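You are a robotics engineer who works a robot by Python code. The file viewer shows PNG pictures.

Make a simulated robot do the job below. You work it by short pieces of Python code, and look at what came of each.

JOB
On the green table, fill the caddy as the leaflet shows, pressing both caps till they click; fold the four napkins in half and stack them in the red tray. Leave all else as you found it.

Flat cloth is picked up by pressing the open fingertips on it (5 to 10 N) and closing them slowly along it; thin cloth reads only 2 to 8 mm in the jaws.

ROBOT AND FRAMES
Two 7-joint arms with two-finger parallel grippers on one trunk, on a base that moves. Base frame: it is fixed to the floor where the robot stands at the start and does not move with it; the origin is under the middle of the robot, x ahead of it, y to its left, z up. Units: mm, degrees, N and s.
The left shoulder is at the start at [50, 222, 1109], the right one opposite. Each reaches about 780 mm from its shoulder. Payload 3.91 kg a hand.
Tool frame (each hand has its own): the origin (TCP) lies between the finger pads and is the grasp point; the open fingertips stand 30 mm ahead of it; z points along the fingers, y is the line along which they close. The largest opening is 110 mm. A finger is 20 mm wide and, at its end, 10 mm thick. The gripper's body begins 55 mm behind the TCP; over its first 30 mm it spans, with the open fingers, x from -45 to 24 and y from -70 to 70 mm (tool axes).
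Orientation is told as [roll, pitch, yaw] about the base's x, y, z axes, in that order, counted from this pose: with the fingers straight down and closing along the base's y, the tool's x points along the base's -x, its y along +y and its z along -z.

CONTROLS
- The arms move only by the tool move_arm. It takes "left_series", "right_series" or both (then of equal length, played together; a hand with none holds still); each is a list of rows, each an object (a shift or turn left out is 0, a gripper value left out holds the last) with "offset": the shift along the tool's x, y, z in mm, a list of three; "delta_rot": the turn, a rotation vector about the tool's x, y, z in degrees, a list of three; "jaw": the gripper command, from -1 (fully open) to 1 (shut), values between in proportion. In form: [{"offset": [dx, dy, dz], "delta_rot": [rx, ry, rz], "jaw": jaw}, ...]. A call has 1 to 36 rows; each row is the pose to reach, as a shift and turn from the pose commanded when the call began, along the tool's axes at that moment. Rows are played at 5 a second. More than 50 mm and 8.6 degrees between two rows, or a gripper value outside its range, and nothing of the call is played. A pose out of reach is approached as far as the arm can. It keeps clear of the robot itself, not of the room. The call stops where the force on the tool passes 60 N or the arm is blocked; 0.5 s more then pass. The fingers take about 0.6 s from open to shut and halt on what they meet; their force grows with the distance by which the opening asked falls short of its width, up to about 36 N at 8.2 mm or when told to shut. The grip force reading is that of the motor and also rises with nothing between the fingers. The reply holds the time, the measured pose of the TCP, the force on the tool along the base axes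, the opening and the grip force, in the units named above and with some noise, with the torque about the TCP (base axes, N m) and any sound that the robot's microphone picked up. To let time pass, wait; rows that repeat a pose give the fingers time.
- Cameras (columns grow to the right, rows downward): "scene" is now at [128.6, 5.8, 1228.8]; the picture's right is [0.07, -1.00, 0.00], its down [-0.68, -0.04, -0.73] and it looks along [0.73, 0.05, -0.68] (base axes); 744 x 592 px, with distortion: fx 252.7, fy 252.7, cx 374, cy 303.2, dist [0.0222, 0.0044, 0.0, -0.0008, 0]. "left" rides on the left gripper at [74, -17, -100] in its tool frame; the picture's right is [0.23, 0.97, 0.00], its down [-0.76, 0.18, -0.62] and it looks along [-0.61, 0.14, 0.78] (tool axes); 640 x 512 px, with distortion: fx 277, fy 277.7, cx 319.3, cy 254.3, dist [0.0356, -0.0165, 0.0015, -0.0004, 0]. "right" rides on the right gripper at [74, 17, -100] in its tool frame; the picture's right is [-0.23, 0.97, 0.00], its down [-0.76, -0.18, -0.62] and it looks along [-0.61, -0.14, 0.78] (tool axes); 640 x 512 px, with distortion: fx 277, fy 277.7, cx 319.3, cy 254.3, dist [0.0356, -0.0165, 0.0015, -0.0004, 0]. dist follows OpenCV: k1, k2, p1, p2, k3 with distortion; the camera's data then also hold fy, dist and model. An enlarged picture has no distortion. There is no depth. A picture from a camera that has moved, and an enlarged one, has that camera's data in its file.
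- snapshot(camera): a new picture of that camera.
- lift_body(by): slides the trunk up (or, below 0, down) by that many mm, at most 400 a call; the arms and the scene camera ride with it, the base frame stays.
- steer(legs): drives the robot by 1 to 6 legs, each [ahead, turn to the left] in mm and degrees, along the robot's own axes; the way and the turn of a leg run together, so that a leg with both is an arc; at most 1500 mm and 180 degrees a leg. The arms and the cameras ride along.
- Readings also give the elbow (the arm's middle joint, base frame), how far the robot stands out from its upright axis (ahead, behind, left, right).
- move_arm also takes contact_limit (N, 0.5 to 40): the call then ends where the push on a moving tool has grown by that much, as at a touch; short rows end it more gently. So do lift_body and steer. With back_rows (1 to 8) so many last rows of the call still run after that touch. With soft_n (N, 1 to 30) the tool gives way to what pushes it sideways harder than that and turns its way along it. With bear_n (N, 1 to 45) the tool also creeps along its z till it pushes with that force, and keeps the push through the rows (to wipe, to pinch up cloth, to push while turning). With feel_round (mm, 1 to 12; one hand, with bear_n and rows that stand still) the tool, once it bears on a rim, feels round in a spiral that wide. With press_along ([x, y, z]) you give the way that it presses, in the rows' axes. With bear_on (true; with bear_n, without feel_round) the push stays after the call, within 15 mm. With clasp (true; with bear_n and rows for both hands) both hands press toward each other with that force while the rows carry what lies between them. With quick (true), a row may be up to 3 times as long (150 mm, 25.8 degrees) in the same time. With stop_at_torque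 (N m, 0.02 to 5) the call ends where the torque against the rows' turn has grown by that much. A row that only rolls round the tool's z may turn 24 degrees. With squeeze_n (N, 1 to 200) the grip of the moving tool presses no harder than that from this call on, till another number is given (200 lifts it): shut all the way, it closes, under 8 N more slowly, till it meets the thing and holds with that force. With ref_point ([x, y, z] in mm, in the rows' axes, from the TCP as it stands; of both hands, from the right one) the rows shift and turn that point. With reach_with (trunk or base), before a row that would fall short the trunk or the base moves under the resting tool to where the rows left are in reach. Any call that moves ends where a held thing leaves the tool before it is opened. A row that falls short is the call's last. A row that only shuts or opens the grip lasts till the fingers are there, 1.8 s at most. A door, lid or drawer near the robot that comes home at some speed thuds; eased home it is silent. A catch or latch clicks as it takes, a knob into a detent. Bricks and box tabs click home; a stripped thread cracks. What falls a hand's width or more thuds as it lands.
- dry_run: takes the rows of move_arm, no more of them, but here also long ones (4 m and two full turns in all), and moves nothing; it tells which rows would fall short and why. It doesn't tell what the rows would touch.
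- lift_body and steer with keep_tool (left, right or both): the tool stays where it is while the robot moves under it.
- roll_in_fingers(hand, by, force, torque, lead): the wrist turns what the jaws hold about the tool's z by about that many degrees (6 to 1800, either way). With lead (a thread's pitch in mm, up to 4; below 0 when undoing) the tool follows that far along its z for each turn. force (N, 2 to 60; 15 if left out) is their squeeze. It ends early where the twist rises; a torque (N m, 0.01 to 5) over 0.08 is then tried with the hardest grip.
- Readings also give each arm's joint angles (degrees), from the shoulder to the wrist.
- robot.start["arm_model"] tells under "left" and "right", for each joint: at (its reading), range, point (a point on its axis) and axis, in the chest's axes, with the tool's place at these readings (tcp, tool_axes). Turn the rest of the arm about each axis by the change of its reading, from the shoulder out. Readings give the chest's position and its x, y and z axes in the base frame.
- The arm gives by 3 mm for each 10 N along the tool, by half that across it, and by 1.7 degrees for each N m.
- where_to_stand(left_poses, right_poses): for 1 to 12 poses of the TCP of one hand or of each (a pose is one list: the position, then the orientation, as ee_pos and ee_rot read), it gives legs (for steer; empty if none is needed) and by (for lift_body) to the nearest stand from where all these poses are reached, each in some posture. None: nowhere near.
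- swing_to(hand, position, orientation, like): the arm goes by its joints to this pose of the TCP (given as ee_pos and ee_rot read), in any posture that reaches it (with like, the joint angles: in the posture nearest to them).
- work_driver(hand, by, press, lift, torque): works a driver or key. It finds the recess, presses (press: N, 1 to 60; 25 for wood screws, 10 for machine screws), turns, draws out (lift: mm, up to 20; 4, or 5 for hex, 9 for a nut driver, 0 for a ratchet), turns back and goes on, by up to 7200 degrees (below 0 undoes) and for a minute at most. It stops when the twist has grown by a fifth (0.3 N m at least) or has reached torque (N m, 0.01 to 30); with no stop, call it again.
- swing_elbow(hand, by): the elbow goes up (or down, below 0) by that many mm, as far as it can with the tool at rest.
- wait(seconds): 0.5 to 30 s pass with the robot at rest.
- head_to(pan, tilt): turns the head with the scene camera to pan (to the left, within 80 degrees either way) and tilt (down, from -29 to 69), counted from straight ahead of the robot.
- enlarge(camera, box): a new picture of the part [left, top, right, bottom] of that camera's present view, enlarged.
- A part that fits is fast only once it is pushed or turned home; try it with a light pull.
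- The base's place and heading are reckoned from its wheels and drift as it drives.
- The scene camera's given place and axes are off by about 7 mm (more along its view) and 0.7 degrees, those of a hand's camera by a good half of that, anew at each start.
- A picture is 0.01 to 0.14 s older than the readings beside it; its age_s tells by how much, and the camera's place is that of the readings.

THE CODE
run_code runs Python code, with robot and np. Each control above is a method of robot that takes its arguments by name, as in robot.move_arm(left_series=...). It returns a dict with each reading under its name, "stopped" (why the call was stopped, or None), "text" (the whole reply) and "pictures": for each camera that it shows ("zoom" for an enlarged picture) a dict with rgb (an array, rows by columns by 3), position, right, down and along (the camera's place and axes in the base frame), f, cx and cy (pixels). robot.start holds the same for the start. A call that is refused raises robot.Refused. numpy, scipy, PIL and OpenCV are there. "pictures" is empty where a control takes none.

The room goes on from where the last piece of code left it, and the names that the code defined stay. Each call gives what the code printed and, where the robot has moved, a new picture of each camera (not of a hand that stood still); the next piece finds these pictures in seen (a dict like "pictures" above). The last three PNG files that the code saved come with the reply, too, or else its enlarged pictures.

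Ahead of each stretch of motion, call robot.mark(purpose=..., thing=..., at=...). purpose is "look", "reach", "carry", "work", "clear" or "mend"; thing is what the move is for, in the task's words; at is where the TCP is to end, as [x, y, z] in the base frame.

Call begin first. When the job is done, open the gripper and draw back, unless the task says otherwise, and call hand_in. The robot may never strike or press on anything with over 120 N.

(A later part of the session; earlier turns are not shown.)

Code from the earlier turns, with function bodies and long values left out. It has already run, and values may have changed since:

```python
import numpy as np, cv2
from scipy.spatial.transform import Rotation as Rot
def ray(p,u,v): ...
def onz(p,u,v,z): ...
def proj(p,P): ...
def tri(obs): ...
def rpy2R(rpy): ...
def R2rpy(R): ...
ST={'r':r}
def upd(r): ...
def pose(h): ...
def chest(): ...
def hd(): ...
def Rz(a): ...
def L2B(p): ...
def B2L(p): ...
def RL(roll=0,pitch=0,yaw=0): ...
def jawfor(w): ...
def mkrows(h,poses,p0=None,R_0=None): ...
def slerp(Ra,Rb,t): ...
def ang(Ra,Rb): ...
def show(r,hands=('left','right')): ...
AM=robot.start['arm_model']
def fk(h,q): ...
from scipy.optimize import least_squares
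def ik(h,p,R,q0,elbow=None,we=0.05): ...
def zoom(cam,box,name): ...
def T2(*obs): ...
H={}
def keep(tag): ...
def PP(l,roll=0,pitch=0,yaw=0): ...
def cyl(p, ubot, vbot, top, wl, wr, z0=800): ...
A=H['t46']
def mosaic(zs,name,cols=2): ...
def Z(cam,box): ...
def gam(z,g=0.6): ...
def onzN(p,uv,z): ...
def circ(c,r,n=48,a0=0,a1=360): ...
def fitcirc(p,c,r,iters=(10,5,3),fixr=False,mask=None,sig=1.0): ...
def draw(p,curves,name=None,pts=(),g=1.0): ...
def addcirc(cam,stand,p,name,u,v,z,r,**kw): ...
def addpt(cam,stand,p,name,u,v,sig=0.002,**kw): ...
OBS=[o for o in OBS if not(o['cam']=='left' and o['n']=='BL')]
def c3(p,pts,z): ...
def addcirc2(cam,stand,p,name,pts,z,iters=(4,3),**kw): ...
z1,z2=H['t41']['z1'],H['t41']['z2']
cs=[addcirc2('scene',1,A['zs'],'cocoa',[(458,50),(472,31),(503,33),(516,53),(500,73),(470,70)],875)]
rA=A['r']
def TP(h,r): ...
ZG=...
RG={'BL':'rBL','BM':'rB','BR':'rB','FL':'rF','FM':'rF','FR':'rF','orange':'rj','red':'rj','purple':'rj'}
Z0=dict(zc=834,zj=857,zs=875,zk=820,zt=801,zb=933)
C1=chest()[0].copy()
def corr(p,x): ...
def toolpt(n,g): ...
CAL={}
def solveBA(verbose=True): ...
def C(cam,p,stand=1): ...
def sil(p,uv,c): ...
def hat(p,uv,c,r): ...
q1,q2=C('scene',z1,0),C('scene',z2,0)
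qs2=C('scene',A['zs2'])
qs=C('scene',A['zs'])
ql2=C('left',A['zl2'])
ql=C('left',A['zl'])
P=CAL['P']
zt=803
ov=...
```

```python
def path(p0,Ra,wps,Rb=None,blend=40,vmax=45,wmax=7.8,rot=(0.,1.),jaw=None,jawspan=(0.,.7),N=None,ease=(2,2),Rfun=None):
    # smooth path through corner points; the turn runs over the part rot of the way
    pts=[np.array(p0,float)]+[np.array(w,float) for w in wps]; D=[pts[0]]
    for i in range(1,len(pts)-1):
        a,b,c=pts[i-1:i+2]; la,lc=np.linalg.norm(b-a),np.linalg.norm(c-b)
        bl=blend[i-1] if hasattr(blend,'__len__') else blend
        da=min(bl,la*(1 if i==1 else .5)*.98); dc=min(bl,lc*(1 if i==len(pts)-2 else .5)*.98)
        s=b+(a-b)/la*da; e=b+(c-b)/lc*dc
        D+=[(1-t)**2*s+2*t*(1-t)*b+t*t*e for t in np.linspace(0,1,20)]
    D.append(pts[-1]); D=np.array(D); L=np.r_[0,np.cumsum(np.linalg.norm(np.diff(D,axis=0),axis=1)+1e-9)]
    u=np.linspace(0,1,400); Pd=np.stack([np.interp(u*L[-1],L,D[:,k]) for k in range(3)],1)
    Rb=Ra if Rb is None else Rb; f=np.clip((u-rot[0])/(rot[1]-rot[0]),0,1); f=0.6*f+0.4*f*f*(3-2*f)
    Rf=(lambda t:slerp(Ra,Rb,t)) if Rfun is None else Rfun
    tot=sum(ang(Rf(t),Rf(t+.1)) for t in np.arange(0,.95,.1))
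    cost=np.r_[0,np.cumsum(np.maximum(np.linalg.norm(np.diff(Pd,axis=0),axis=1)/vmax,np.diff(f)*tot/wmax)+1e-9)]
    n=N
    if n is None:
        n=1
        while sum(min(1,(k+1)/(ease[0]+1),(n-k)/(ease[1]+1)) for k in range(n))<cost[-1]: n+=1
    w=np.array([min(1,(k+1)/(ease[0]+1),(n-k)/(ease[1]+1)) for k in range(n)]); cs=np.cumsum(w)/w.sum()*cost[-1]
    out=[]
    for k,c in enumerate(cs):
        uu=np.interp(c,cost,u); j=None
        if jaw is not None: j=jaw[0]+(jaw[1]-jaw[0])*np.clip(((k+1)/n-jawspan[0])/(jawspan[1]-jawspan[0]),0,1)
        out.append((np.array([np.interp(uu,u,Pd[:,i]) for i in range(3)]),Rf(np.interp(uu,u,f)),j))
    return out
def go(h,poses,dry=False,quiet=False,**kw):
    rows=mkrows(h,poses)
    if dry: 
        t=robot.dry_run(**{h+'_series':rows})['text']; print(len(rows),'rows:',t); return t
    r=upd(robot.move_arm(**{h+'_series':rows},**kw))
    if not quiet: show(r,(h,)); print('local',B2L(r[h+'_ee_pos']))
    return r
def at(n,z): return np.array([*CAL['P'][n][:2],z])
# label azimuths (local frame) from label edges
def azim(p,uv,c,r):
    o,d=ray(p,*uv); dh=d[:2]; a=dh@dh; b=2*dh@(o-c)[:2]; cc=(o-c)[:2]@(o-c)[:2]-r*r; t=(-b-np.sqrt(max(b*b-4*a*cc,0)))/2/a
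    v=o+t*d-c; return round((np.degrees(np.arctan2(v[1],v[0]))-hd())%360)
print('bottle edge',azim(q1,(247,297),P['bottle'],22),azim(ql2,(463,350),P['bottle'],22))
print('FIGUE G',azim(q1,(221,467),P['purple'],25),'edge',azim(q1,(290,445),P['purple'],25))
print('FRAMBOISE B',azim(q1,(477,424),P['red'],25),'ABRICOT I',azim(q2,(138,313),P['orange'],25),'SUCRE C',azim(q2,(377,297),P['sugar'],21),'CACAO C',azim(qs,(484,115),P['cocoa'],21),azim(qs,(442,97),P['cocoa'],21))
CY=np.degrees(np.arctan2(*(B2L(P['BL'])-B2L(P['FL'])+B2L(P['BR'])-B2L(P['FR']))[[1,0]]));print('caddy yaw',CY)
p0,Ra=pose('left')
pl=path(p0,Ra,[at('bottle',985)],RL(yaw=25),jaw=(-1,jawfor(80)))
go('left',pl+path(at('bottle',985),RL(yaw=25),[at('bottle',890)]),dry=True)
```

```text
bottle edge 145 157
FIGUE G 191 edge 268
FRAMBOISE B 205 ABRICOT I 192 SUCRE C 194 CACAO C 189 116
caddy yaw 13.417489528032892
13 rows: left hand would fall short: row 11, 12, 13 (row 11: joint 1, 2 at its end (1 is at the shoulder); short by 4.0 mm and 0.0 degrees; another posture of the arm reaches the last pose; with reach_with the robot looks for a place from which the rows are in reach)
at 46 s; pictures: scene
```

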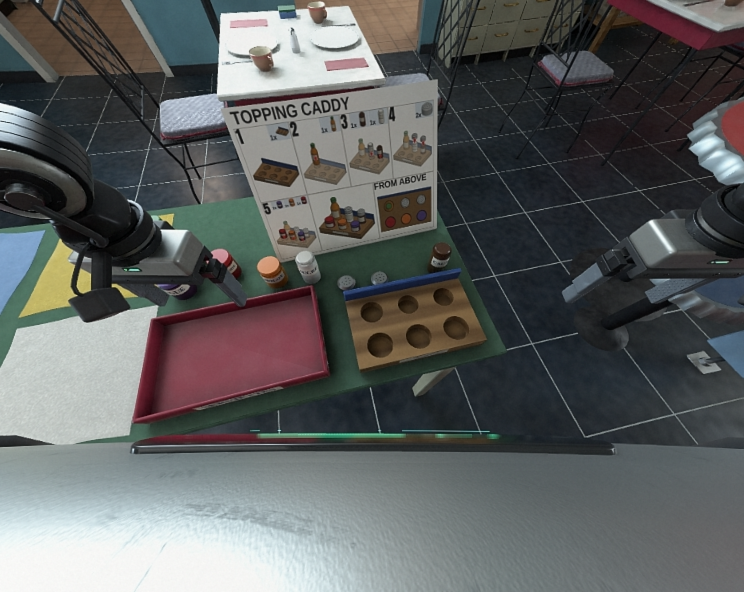

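```python
def toC(p,R):
    c,Ax=chest(); return Ax.T@(np.array(p)-c),Ax.T@R
def postures(h,p,R,n=40,seed=0):
    rng=np.random.default_rng(seed); pc,Rc=toC(p,R); lo,hi=np.array(AM[h]['range']).T; sg=1 if h=='left' else -1; out=[]
    for ez in (-260,-180,-100,-20):
        for k in range(n//4):
            q,e,a,el=ik(h,pc,Rc,rng.uniform(lo,hi),np.array([pc[0]*.45,sg*600,ez]))
            if e<1 and a<.3 and not any(np.abs(q-o[0]).max()<6 for o in out): out.append((q,el))
    return out
print(ST['r']['left_joint angles'])
for q,el in postures('left',at('bottle',985),RL(yaw=25)): print(q,el)
```

```text
[-40.1, 124.2, 19.1, 135.3, -88.7, 53.9, -117.6]
[ -64.   128.4   33.    72.4  -61.    62.6 -149.5] [231.3 448.6  69.8]
[  47.    47.4  -24.1   72.1 -127.5  107.3 -152.8] [ 214.1  435.8 -128.3]
[  47.    47.4  -24.1   72.1   52.5 -107.3   27.2] [ 214.1  435.8 -128.2]
[  52.5   53.2  -37.8   72.1   62.8 -101.4   31. ] [ 208.8  453.1 -102.2]
[  52.4   53.2  -37.9   72.1 -117.2  101.4 -148.9] [ 208.8  453.1 -102.2]
[ 64.1  58.9 -59.7  72.   75.2 -93.1  34.3] [206.  468.1 -64.6]
[114.7   8.  145.   71.6  36.6  52.7 157.8] [323.1 274.9 107.8]
[  64.1   58.9  -59.8   72.1 -104.8   93.1 -145.7] [206.  468.1 -64.6]
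[-64.  128.6  32.8  72.3 119.2 -62.6  30.4] [231.8 448.1  70. ]
[ 83.3  61.5 -90.4  72.   88.9 -83.   35.7] [208.7 474.1 -18.8]
at 46 s; pictures: none, as the robot has not moved
```

```python
tg=L2B([420,410,1015]); q0=np.array(ST['r']['left_joint angles'])
pc,Rc=toC(tg,RL(yaw=20))
for e in ([170,500,-60],[170,500,-10]):
    q1_,er,a,el=ik('left',pc,Rc,np.array([64,59,-60,90,-105,93,-146.]),np.array(e)); print(q1_,er,el)
    for t in np.linspace(0,1,6):
        p,R,pts=fk('left',q0+(q1_-q0)*t); print('  ',p+[0,0,1229],R2rpy(R))
```

```text
[  51.2   70.3  -46.2   97.7 -101.3   98.1 -138.3] 0.05158997615962504 [147.4 497.5 -60.7]
   [301.1 266.8 989.9] [-0.1  0.  -0. ]
   [ 339.3  354.5 1018.6] [ 3.9 -7.  12.3]
   [ 350.2  416.4 1028.3] [ 3.2 -9.1 22. ]
   [ 359.7  443.  1019.3] [ 0.8 -7.  27. ]
   [ 383.   436.9 1008.5] [-0.9 -3.1 26. ]
   [ 420.1  410.  1015. ] [ 0. -0. 20.]
[  84.5   74.7  -87.9   97.7  -91.9   87.1 -137. ] 0.05640158543224842 [147.5 504.   -8.7]
   [301.1 266.8 989.9] [-0.1  0.  -0. ]
   [ 330.2  367.  1017.7] [ 3.1 -6.3 16.1]
   [ 333.1  424.7 1018.2] [-0.1 -6.8 27.5]
   [ 345.5  436.9 1000.5] [-4.1 -3.3 31. ]
   [377.7 422.2 992.5] [-4.9 -0.2 27.1]
   [ 420.1  410.  1015. ] [ 0. -0. 20.]
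at 46 s; pictures: none, as the robot has not moved
```

```python
tg=L2B([468,432,1000])
robot.mark(purpose='reach',thing='syrup bottle',at=at('bottle',890).tolist())
r=upd(robot.swing_to(hand='left',position=tg.tolist(),orientation=R2rpy(RL(yaw=22)).tolist(),like=[52,60,-42,80,-112,100,-145]));show(r,('left',))
zb1=zoom('left',[200,90,440,282],'a.png')
```

```text
t 49.3 stopped: None
left pos [692.1 234.5 999.9] rot [   0.1   -0.3 -167.9] F [-1.5 -0.1 -1.4] T [0.04, -0.24, 0.01] w 110.0 gf 0.0 q [52.7, 60.2, -42.6, 81.9, -109.9, 100.5, -145.6] elb [963.0, 144.0, 1143.0]
chest [1227.8, 579.1, 1228.4] hd 170.1
at 49 s; pictures: scene, left, a.png
```

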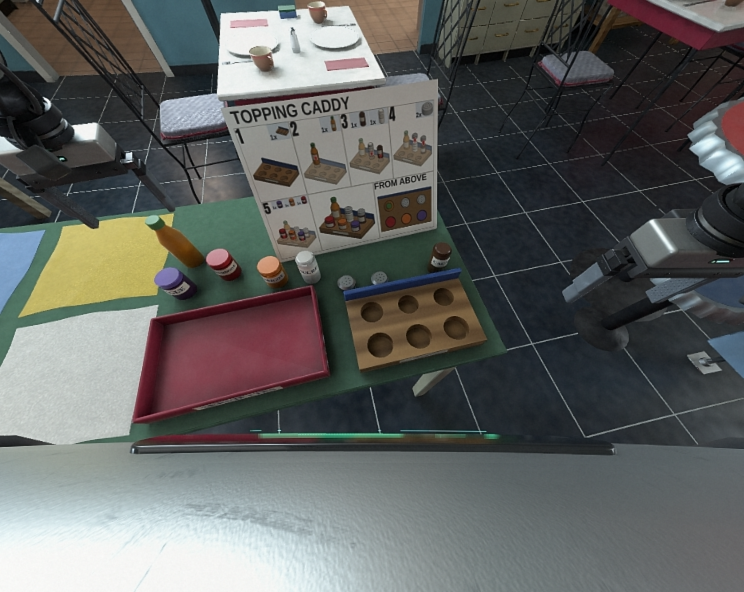

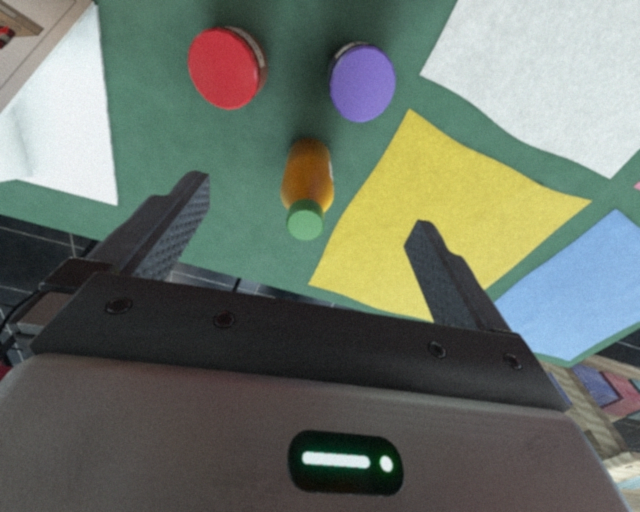

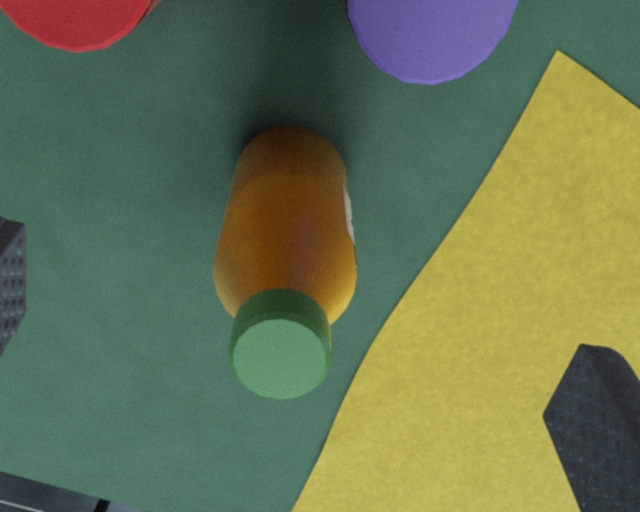

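```python
keep('t49');B=H['t49']
zj=Z('left',[170,10,470,200]); zs_=Z('scene',[135,200,330,310])
def track(cam,p,name,r,k=0,stand=1,iters=(5,3),add=True,**kw):
    q=C(cam,p); c,rr,E=fitcirc(q,CAL['P'][name],r,iters=iters,**kw); uv=proj(q,c)[0]
    if add: OBS.append(dict(cam=cam,stand=stand,p=p,n=name,uv=uv,rad=rr/(q['position'][2]-c[2]),sig=0.0012,k=k))
    print(cam,name,B2L(c),round(rr,1),'was',B2L(CAL['P'][name])); return circ(c,rr)
ov=[draw(C('left',zb1),[track('left',zb1,'bottle',12.7,k=1,iters=(10,5,3))]),
    draw(C('left',zj),[track('left',zj,n,23.1,k=1) for n in ('red','purple')]),
    draw(C('scene',zs_),[track('scene',zs_,n,rr) for n,rr in (('purple',23.1),('bottle',12.7),('red',23.1))])]
mosaic(ov,'a.png')
```

```text
left bottle [497.1 442.2 936.5] 12.3 was [493.7 440.7 936.5]
left red [465.3 346.2 860.5] 23.5 was [464.8 346.4 860.5]
left purple [413.1 435.1 860.5] 23.4 was [412.8 435.7 860.5]
scene purple [412.9 435.3 860.5] 22.9 was [412.8 435.7 860.5]
scene bottle [495.7 439.4 936.5] 12.3 was [493.7 440.7 936.5]
scene red [465.3 346.5 860.5] 22.9 was [464.8 346.4 860.5]
at 49 s; pictures: a.png
```

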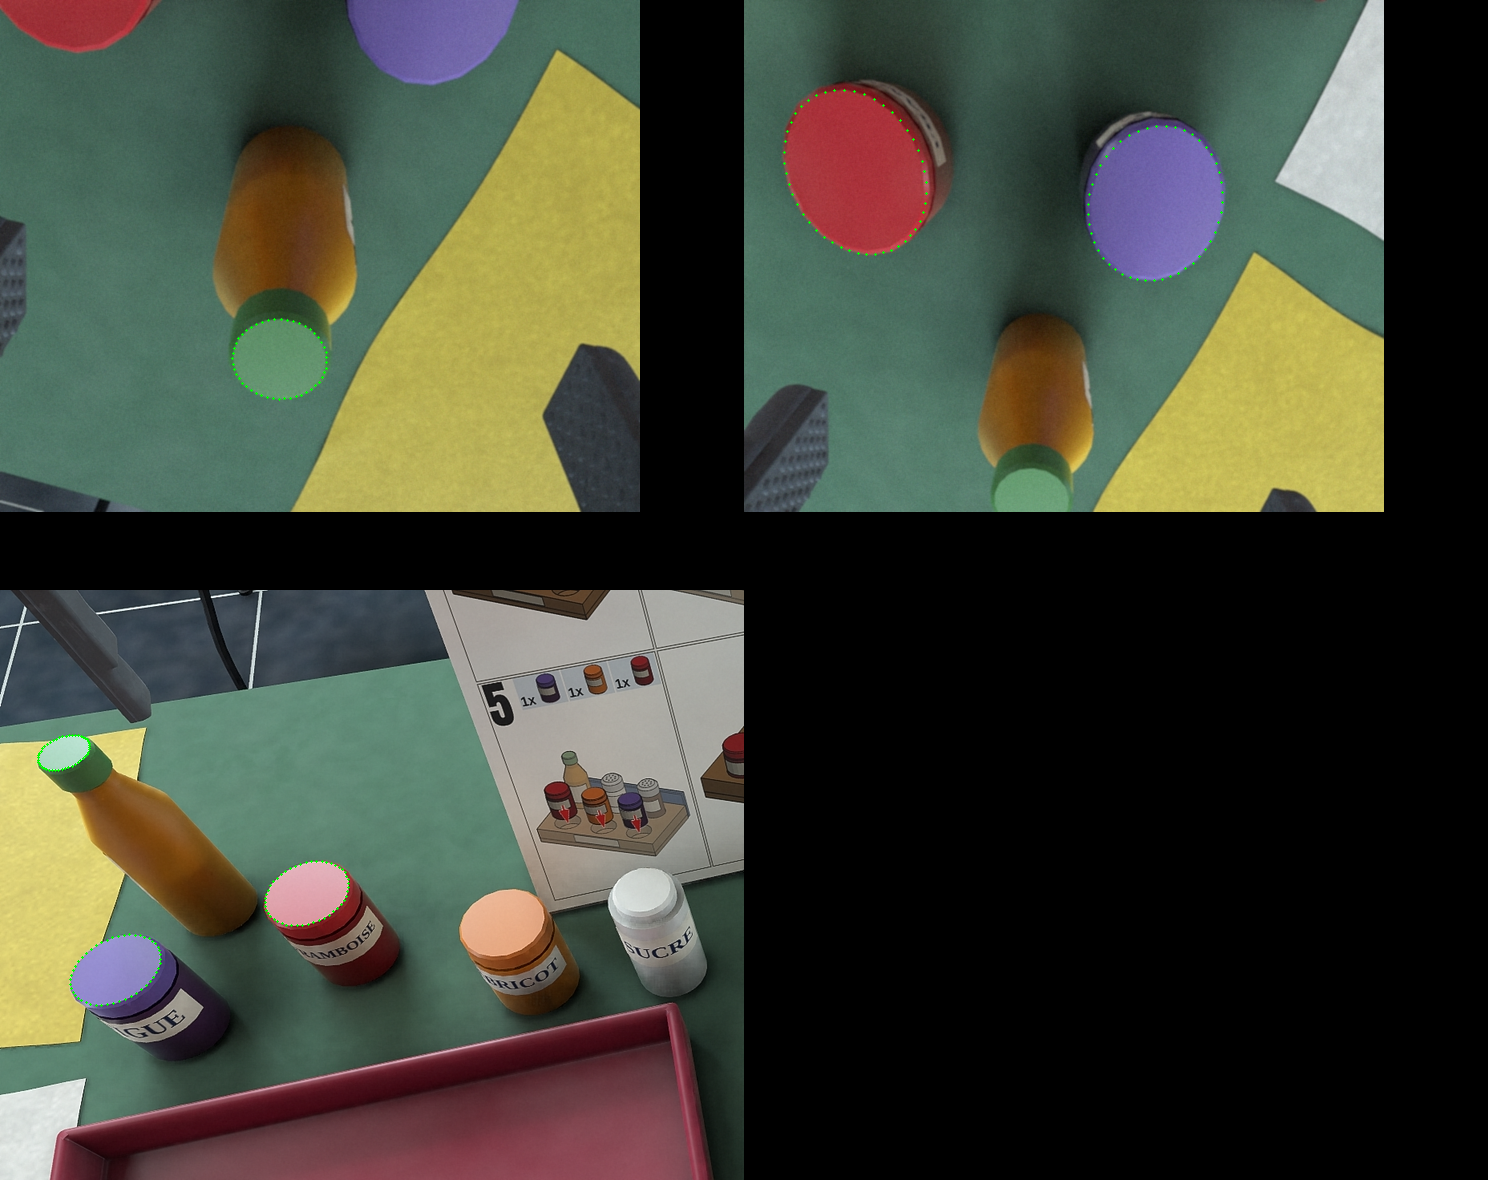

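```python
import inspect
ZG['bottle']='zb2'; Z0['zb2']=933
solveBA(False); P=CAL['P']
for n in P: print(n,B2L(P[n]))
print({k:np.round(v,2).tolist() for k,v in CAL['x'].items() if k in('scene','left','right')})
qb=C('left',zb1)
print(sil(qb,(214,262),P['bottle']),sil(qb,(357,270),P['bottle']),hat(qb,(291,126),P['bottle'],22.5),azim(qb,(345,195),P['bottle'],23))
p0,Ra=pose('left')
g=at('bottle',888)
pl=path(p0,Ra,[at('bottle',960),g],RL(yaw=22),jaw=(-1,jawfor(72)),vmax=35)
up=path(g,RL(yaw=22),[at('bottle',985),at('BL',985),at('BL',930)],RL(yaw=125),blend=60,rot=(.1,.92))
go('left',pl+up,dry=True)
```

```text
BL [344.9   4.4 832.9]
BM [363.5 -73.4 832.9]
BR [ 382.1 -151.3  832.9]
FL [272.9 -12.7 832.9]
FM [291.6 -90.6 832.9]
FR [ 310.1 -168.5  832.9]
bottle [498.7 443.2 933.4]
cBL [370.6  61.6 832.9]
cBR [ 429.9 -191.   832.9]
cFL [224.3  27.  832.9]
cFR [ 284.6 -225.4  832.9]
cap1 [429.4  64.1 820.3]
cap2 [440.7 -13.9 820.3]
cocoa [ 478.  -150.6  879.5]
orange [445.2 231.4 860.7]
purple [413.  435.1 860.7]
red [465.1 346.4 860.7]
sugar [452.7 149.2 879.5]
wc [375.9 481.  802. ]
yc2 [400.3 493.8 802. ]
{'scene': [-0.36, -0.22, 9.76, -0.35, 0.07, -0.21], 'left': [0.82, -0.69, -1.89, -0.01, 0.54, -0.06], 'right': [-0.06, -2.29, -3.64, 0.25, 0.04, -0.18]}
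22.6 -23.0 803.2 153
24 rows: every row is in reach
at 49 s; pictures: scene
```

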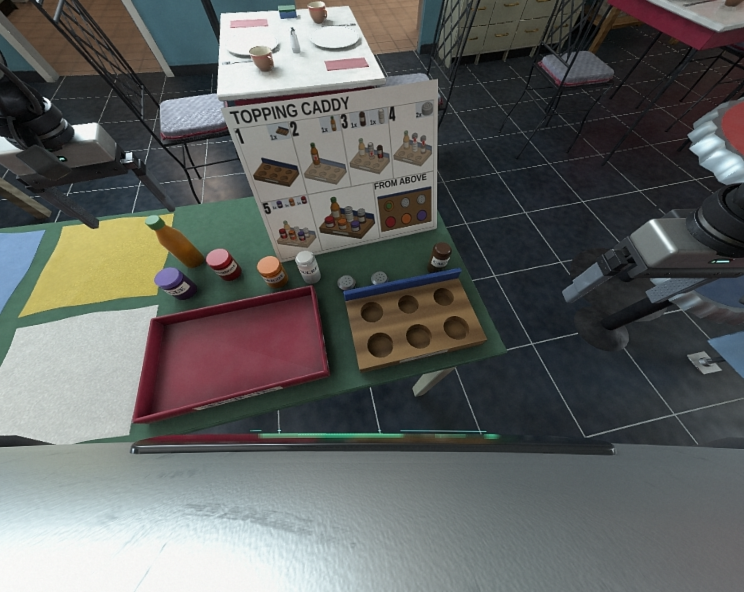

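```python
r=go('left',pl)
r=upd(robot.move_arm(left_series=[{'jaw':1}],squeeze_n=22));show(r,('left',))
zg=zoom('left',[190,100,450,308],'a.png')
```

```text
t 51.1 stopped: None
left pos [661.  228.2 887.7] rot [   0.     0.2 -167.9] F [-0.7  0.2 -0.7] T [0.1, 0.02, 0.11] w 71.0 gf 0.1 q [49.4, 50.3, -47.9, 62.1, -115.6, 86.0, -154.6] elb [943.0, 180.0, 1108.0]
>> left joints allow a turn about the tool's z of: [20.0, -340.0]
chest [1227.7, 579.1, 1228.4] hd 170.1
local [497.9 443.2 887.7]
t 52.5 stopped: None
left pos [661.  228.2 887.7] rot [   0.1    0.2 -167.8] F [-0.8 -0.1 -0.5] T [0.18, 0.02, 0.1] w 45.8 gf 22.4 q [49.4, 50.4, -47.9, 62.1, -115.6, 86.0, -154.6] elb [943.0, 180.0, 1108.0]
>> left joints allow a turn about the tool's z of: [20.0, -340.0]
chest [1227.7, 579.1, 1228.4] hd 170.1
at 53 s; pictures: scene, left, a.png
```

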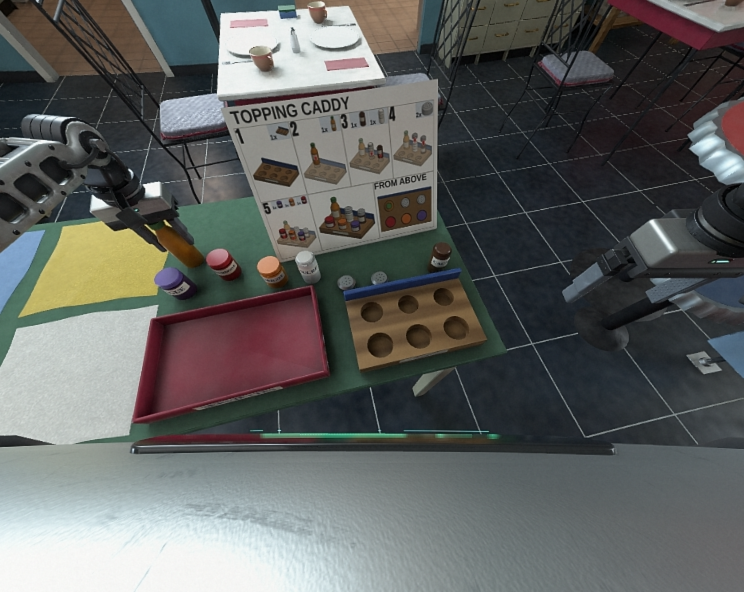

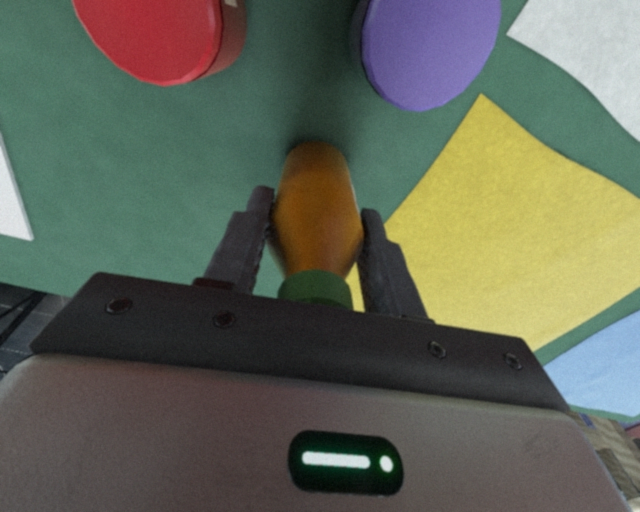

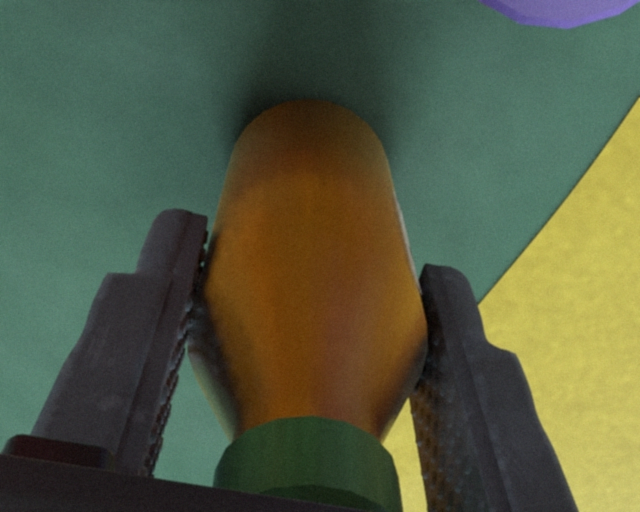

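```python
GR={}
def grasped(h,n,zbot):
    p,R=pose(h); o=R.T@(at(n,zbot)-p); o[1]=0; GR[h]=o; GR[h+'R']=R; print('bottom in tool',o)
grasped('left','bottle',802)
def tcp_for(h,target,R): return np.array(target)-R@GR[h]
p0,Ra=pose('left'); Rb=RL(yaw=130)
tg=tcp_for('left',at('BL',841),Rb)
robot.mark(purpose='carry',thing='syrup bottle',at=tcp_for('left',at('BL',811),Rb).tolist())
pl=path(p0,Ra,[[p0[0],p0[1],990],[tg[0],tg[1],985],tg],Rb,blend=(40,40),rot=(.08,.92),ease=(2,3))
if 'every' in go('left',pl,dry=True): r=go('left',pl)
za=zoom('left',[190,60,450,268],'a.png'); zs_=zoom('scene',[320,260,440,360],'b.png')
```

```text
bottom in tool [-1.   0.  85.7]
19 rows: every row is in reach
t 56.7 stopped: None
left pos [887.9 635.  928. ] rot [  0.1   0.1 -60. ] F [ 0.4  0.4 -3.8] T [0.05, 0.11, 0.06] w 45.8 gf 21.9 q [64.4, 17.1, -84.9, 106.4, -114.2, 94.0, 37.3] elb [870.0, 347.0, 1106.0]
>> left joints allow a turn about the tool's z of: [210.0, -150.0]
chest [1227.5, 579.3, 1229.4] hd 170.1
local [344.1   3.6 928. ]
at 57 s; pictures: scene, left, a.png, b.png
```

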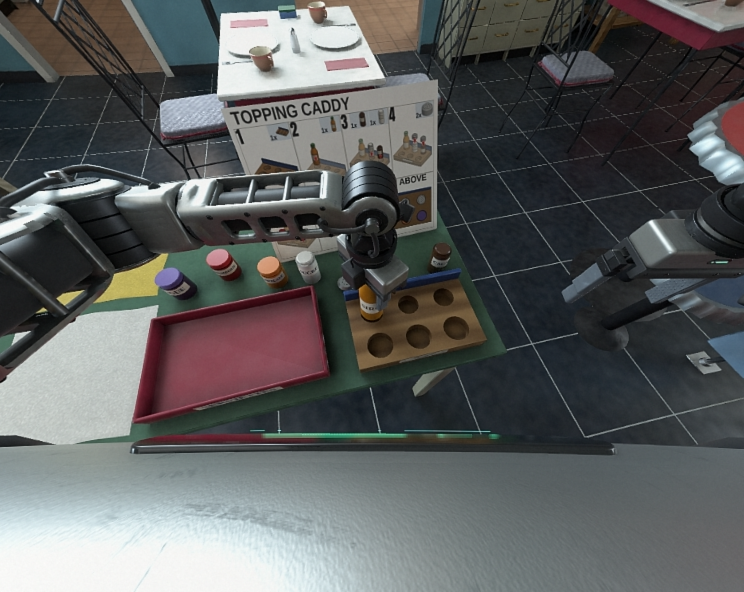

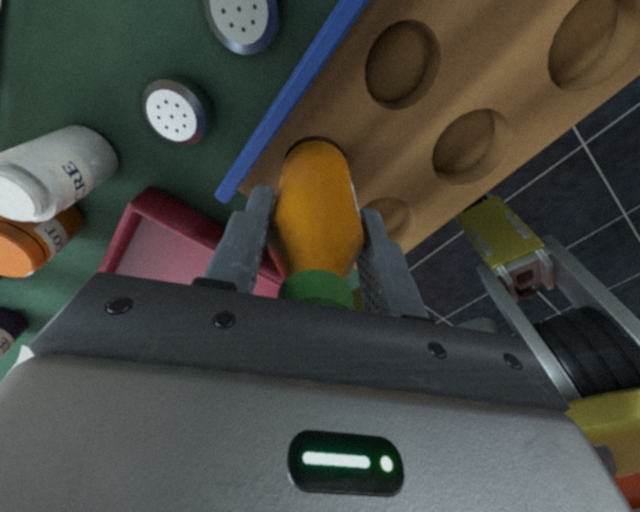

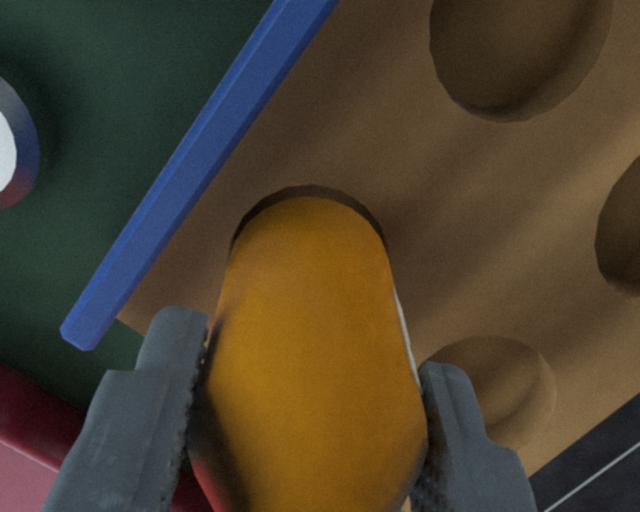

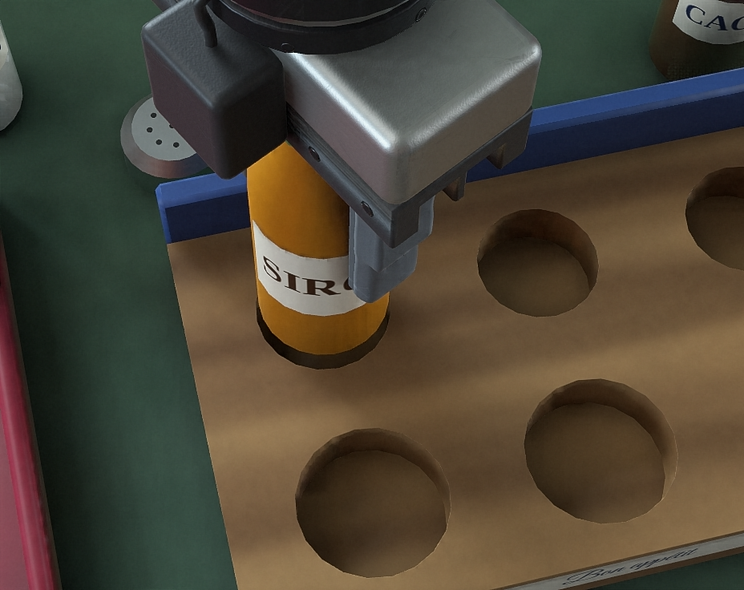

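```python
keep('t57')
zh=Z('left',[340,0,640,240]); zk=Z('left',[120,0,320,160])
qa,qs_=C('left',za),C('scene',zs_)
c1=[track('left',zh,n,rr,k=2,iters=(8,4,3)) for n,rr in (('BM',22),('FM',26))]
c2=[track('left',za,'BL',24,k=2,add=False,fixr=True,iters=(3,2),mask=lambda u,v:v<245)]
c3_=[track('scene',zs_,'BL',24,add=False,fixr=True,iters=(3,2),mask=lambda u,v:v>320),track('scene',zs_,'BM',22),track('scene',zs_,'FL',26)]
p,R=pose('left'); foot=p+R@GR['left']; print('foot pred',B2L(foot))
for q,m,cs in ((qa,lambda u,v:v<235,c2),(qs_,lambda u,v:v>320,c3_)):
    c,rr,E=fitcirc(q,foot,22.7,iters=(4,3),fixr=True,mask=m); print('foot',B2L(c)); cs.append(circ(c,rr))
mosaic([draw(C('left',zh),c1),draw(qa,c2),draw(qs_,c3_),draw(C('left',zk),[P['cap1'][None],P['cap2'][None]])],'a.png')
```

```text
left BM [362.5 -73.6 832.9] 21.9 was [363.2 -73.3 832.9]
left FM [290.5 -90.8 832.9] 25.9 was [291.2 -90.5 832.9]
left BL [343.9   4.2 832.9] 24 was [344.6   4.6 832.9]
scene BL [344.5   4.4 832.9] 24 was [344.6   4.6 832.9]
scene BM [363.1 -73.4 832.9] 22.0 was [363.2 -73.3 832.9]
scene FL [272.5 -12.6 832.9] 25.9 was [272.5 -12.5 832.9]
foot pred [343.5   4.1 842.3]
foot [344.7   3.7 842.3]
foot [344.4   4.3 842.3]
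at 57 s; pictures: a.png
```

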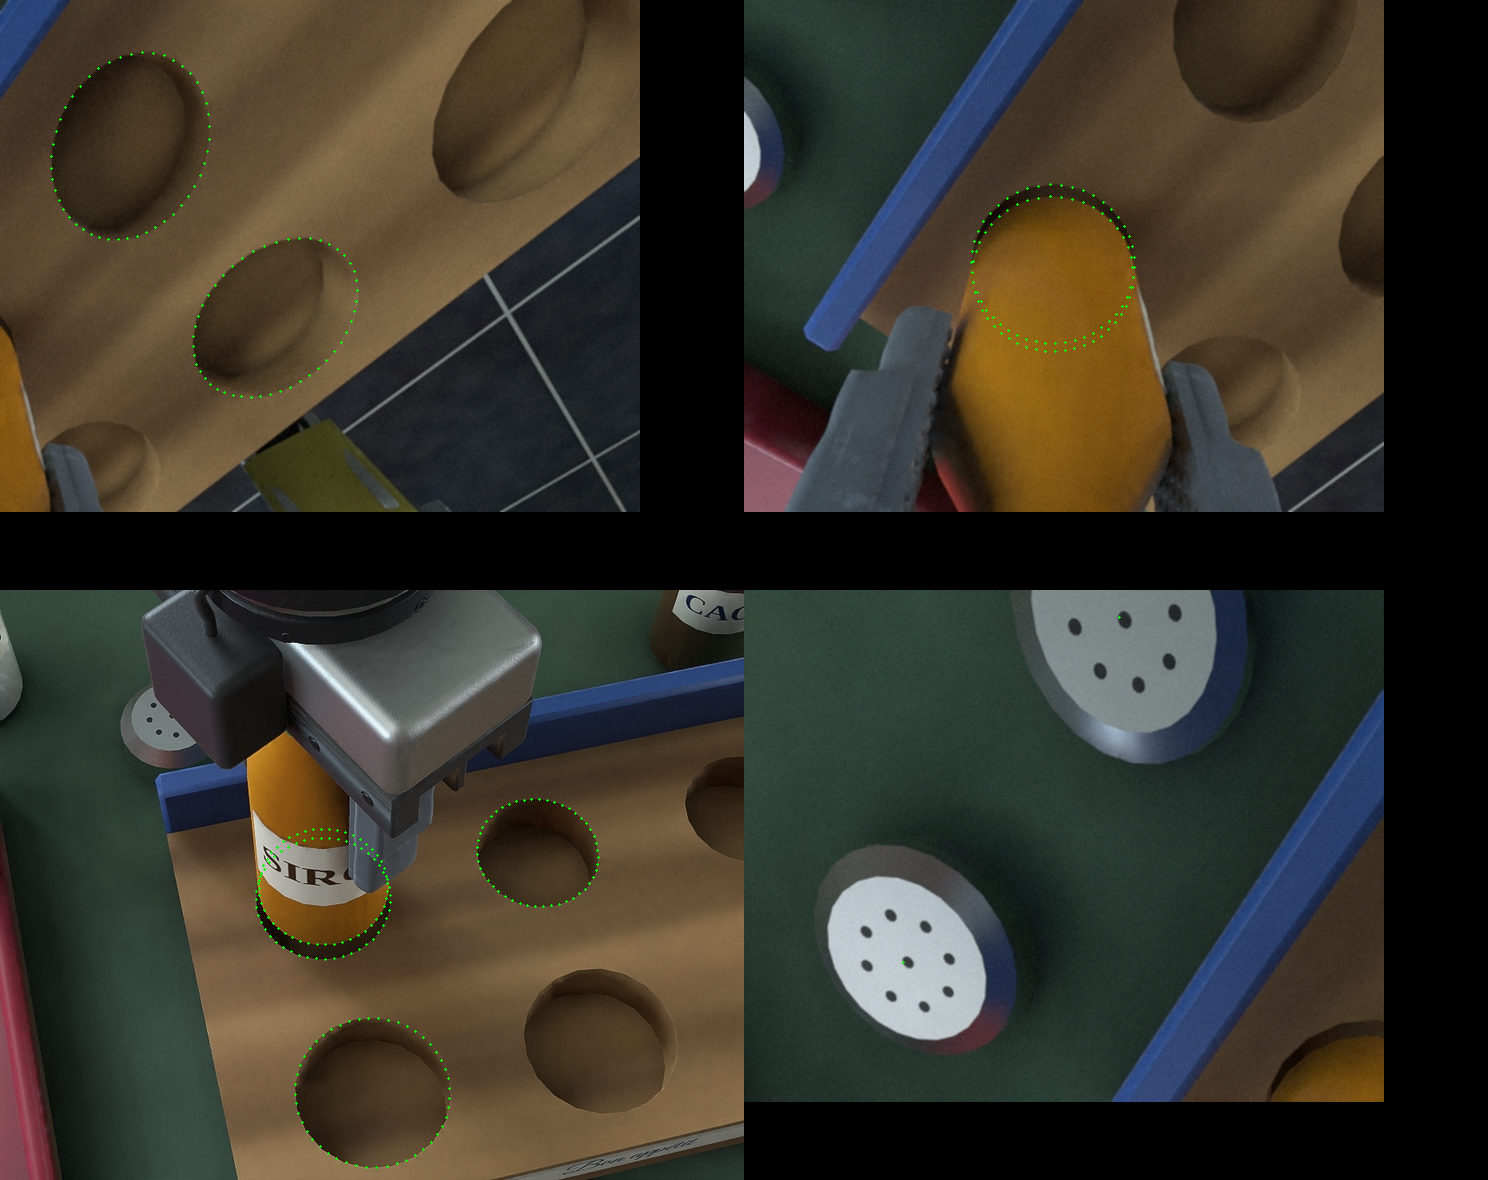

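```python
addpt('left',1,zk,'cap1',164,372,k=2);addpt('left',1,zk,'cap2',381,29.5,k=2)
def down(h,d,n=None,limit=7,dxy=(0,0),**kw):
    p,R=pose(h); n=n or max(2,int(np.ceil(d/5)))
    ps=[(p+np.array([dxy[0],dxy[1],0])*min(1,(k+1)/1)+[0,0,-d*(k+1)/n],R) for k in range(n)]
    return go(h,ps,contact_limit=limit,**kw)
r=down('left',33)
```

```text
t 58.8 stopped: stopped in row 7 (left hand): the force on the tool changed by as much as was asked; the commanded pose now lies on the row's line, as far along as the tool got
left pos [887.5 634.  900. ] rot [  0.1   0.1 -60. ] F [ 0.8  0.  -3.3] T [0.03, 0.07, 0.02] w 45.8 gf 22.1 q [62.1, 17.2, -87.2, 104.1, -117.2, 90.8, 35.9] elb [875.0, 345.0, 1094.0]
>> left joints allow a turn about the tool's z of: [210.0, -160.0]
>> stopped in row 7 (left hand): the force on the tool changed by as much as was asked; the commanded pose now lies on the row's line, as far along as the tool got
chest [1227.7, 579.1, 1229.3] hd 170.1
local [344.6   4.5 900. ]
at 59 s; pictures: scene, left
```

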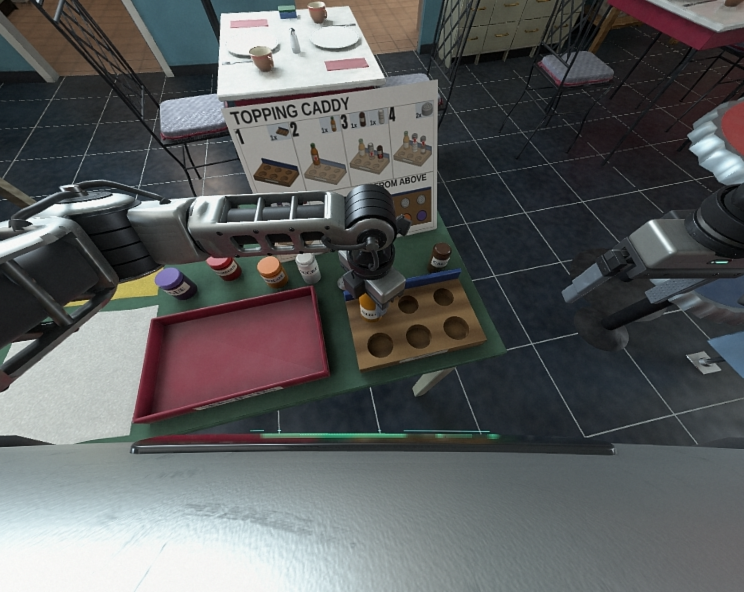

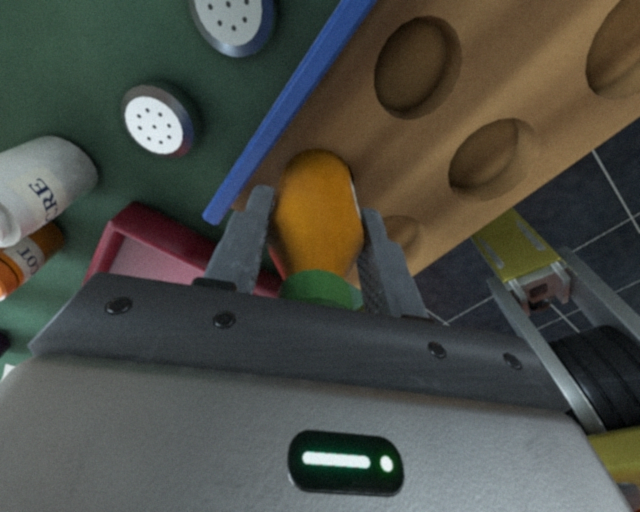

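```python
def release(h,w,squeeze=None):
    return upd(robot.move_arm(**{h+'_series':[{'jaw':jawfor(w)}]}))
p0,Ra=pose('left'); Rb=RL(yaw=CY)
robot.mark(purpose='clear',thing='syrup bottle',at=[p0[0],p0[1],990])
r=release('left',68)
p0,Ra=pose('left')
robot.mark(purpose='reach',thing='sugar shaker',at=at('sugar',880).tolist())
pl=path(p0,Ra,[[p0[0],p0[1],1000],at('sugar',995),at('sugar',925)],Rb,blend=(25,45),rot=(.17,.97),wmax=8.2)
if 'every' in go('left',pl,dry=True): r=go('left',pl)
za=zoom('left',[190,60,450,268],'a.png')
```

```text
18 rows: every row is in reach
t 63.4 stopped: None
left pos [756.6 509.6 924.2] rot [   0.     0.2 -176.6] F [-0.6 -0.2  0.5] T [0.14, 0.03, 0.09] w 67.6 gf 0.1 q [71.7, 36.7, -86.8, 95.0, -105.1, 83.7, -107.9] elb [878.0, 251.0, 1152.0]
>> left joints allow a turn about the tool's z of: [60.0, -300.0]
chest [1227.7, 579.1, 1229.4] hd 170.1
local [452.1 149.5 924.2]
at 63 s; pictures: scene, left, a.png
```

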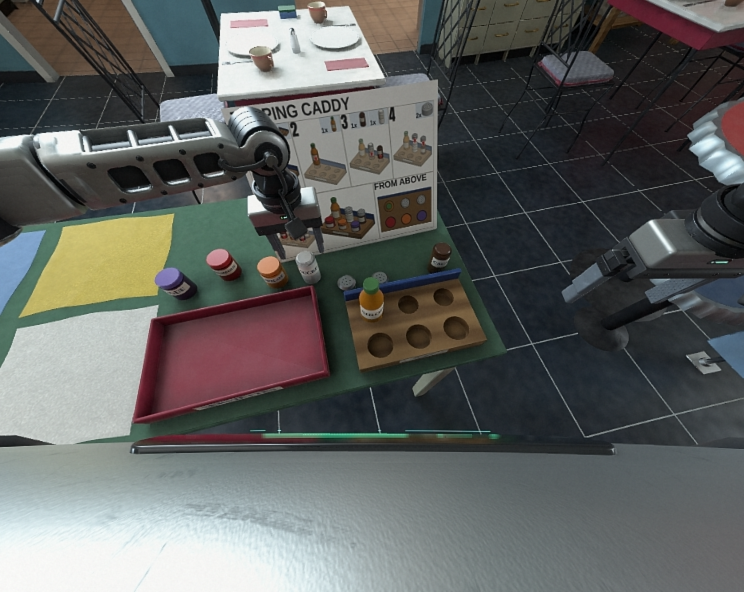

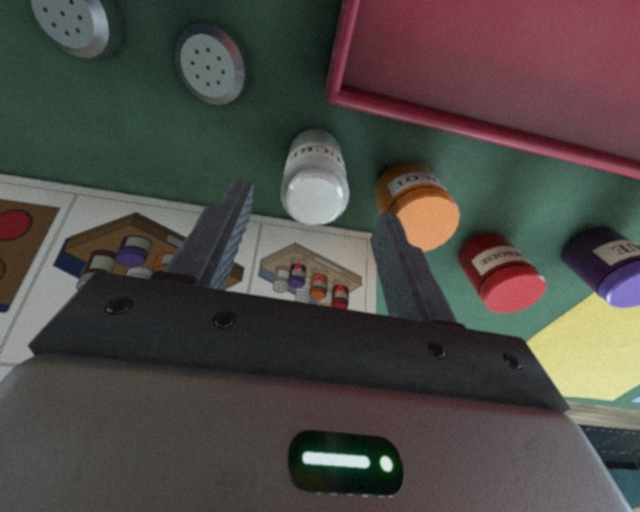

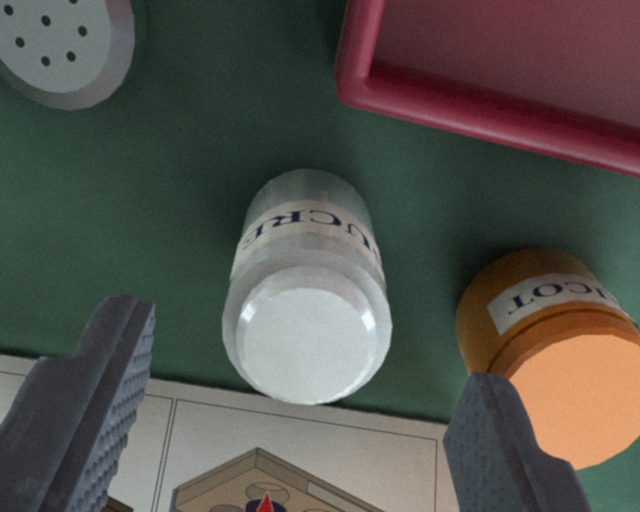

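```python
keep('t63')
qa=C('left',za); zs_=Z('scene',[255,240,340,308]); qs_=C('scene',zs_)
c,rr,E=fitcirc(qa,at('sugar',801.5),21,iters=(8,4,3),fixr=True,mask=lambda u,v:v<205); print('foot',B2L(c)); 
c2,r2,E=fitcirc(qs_,at('sugar',801.5),21,iters=(6,3),fixr=True,mask=lambda u,v:v>335); print('foot scene',B2L(c2))
cs=[circ(c,21),circ([*c[:2],870],21),circ([*c[:2],879.5],15.5),circ([*c[:2],877],18)]
mosaic([draw(qa,cs),draw(qs_,cs)],'a.png')
```

```text
foot [453.7 149.2 801.5]
foot scene [454.4 149.6 801.5]
at 63 s; pictures: a.png
```

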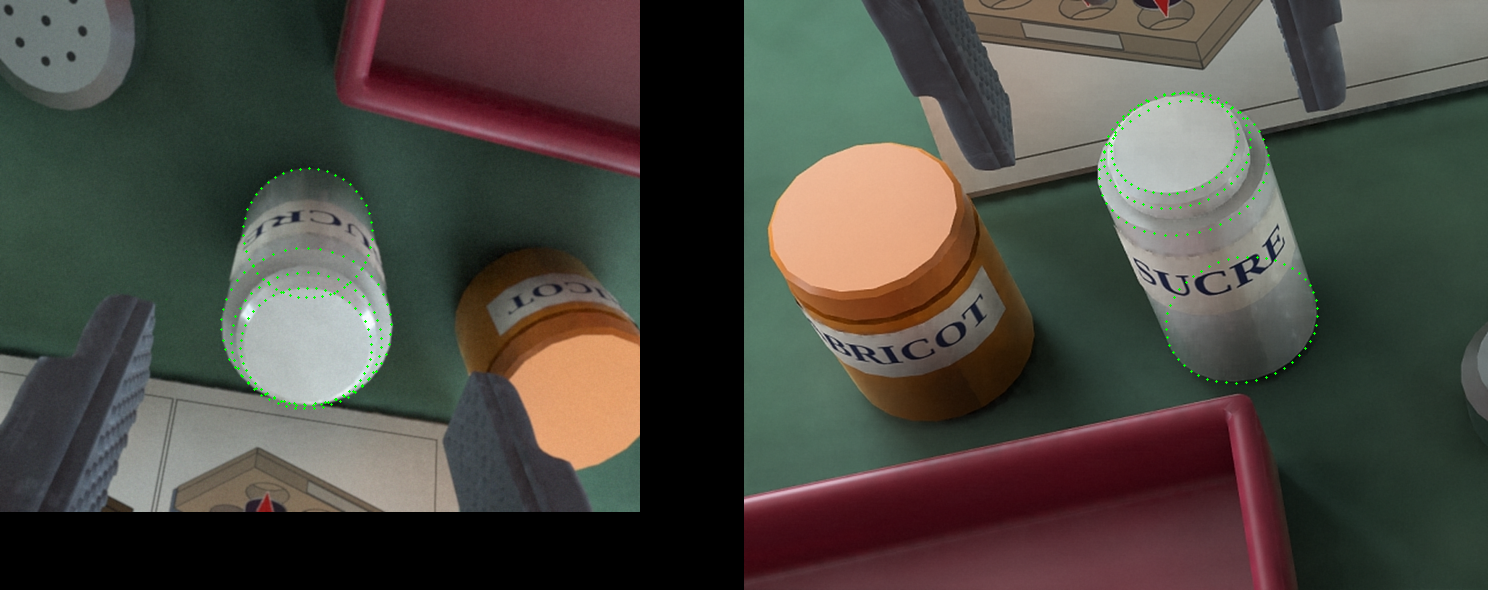

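```python
CAL['P']['sugar']=np.array([c[0],c[1],877.5]); ZT=801.7
p0,Ra=pose('left')
r=go('left',path(p0,Ra,[at('sugar',880)],RL(yaw=CY),vmax=25),quiet=True)
r=upd(robot.move_arm(left_series=[{'jaw':1}],squeeze_n=22));show(r,('left',))
assert 39<r['left_grip_width']<45
grasped('left','sugar',ZT)
p0,Ra=pose('left'); Rb=RL(yaw=CY)
tg=tcp_for('left',at('BM',840),Rb)
robot.mark(purpose='carry',thing='sugar shaker',at=tcp_for('left',at('BM',813),Rb).tolist())
pl=path(p0,Ra,[[p0[0],p0[1],960],L2B([440,-62,962]),[tg[0],tg[1],960],tg],Rb,blend=(35,50,22),ease=(2,3))
if 'every' in go('left',pl,dry=True): r=go('left',pl)
def check(h,hole,rh,ro,sbox,name='a.png'):
    za=Z(h,[210,70,430,246]); zs_=Z('scene',sbox); qa,qs_=C(h,za),C('scene',zs_)
    p,R=pose(h); foot=p+R@GR[h]; print('foot pred',B2L(foot)); ov=[]; out=[]
    for q in (qa,qs_):
        o=np.array(q['position']); d=(o-foot)[:2]; d/=np.linalg.norm(d)
        def mk(c0):
            def m(u,v):
                w=(onz(q,u,v,c0[2])-c0)[:2]; return w@d/np.linalg.norm(w)>0.3
            return m
        ch,_,_=fitcirc(q,CAL['P'][hole],rh,iters=(3,2),fixr=True,mask=mk(CAL['P'][hole]))
        cf,_,_=fitcirc(q,foot,ro,iters=(3,2),fixr=True,mask=mk(foot))
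        print('hole',B2L(ch),'foot',B2L(cf),'need',(B2L(ch)-B2L(cf))[:2]); out.append((ch-cf)[:2])
        ov.append(draw(q,[circ(ch,rh),circ(cf,ro)],g=.7))
    mosaic(ov,name); return out
e=check('left','BM',22,20.8,[360,265,455,341])
```

```text
t 66.1 stopped: None
left pos [754.5 510.  880. ] rot [   0.    -0.2 -176.5] F [-1.6 -0.5 -0.5] T [0.08, -0.24, 0.04] w 41.2 gf 21.5 q [67.7, 34.9, -88.9, 90.7, -108.8, 78.7, -109.1] elb [881.0, 258.0, 1133.0]
>> left joints allow a turn about the tool's z of: [60.0, -310.0]
chest [1227.7, 579.1, 1229.4] hd 170.1
bottom in tool [ 0.9  0.  78.3]
11 rows: every row is in reach
t 68.7 stopped: None
left pos [881.8 714.3 919.1] rot [   0.    -0.2 -176.5] F [-1.6  0.4 -0.3] T [-0.15, -0.23, 0.12] w 41.2 gf 21.3 q [70.9, 1.9, -92.1, 88.5, -109.3, 87.0, -79.1] elb [865.0, 427.0, 1131.0]
>> left joints allow a turn about the tool's z of: [90.0, -270.0]
chest [1227.7, 579.1, 1229.4] hd 170.1
local [364.  -73.7 919.1]
foot pred [363.4 -73.8 840.8]
hole [362.8 -73.8 832.9] foot [363.8 -73.7 840.8] need [-1. -0.]
hole [363.2 -73.6 832.9] foot [364.4 -73.5 840.8] need [-1.2 -0.1]
at 69 s; pictures: scene, left, a.png
```

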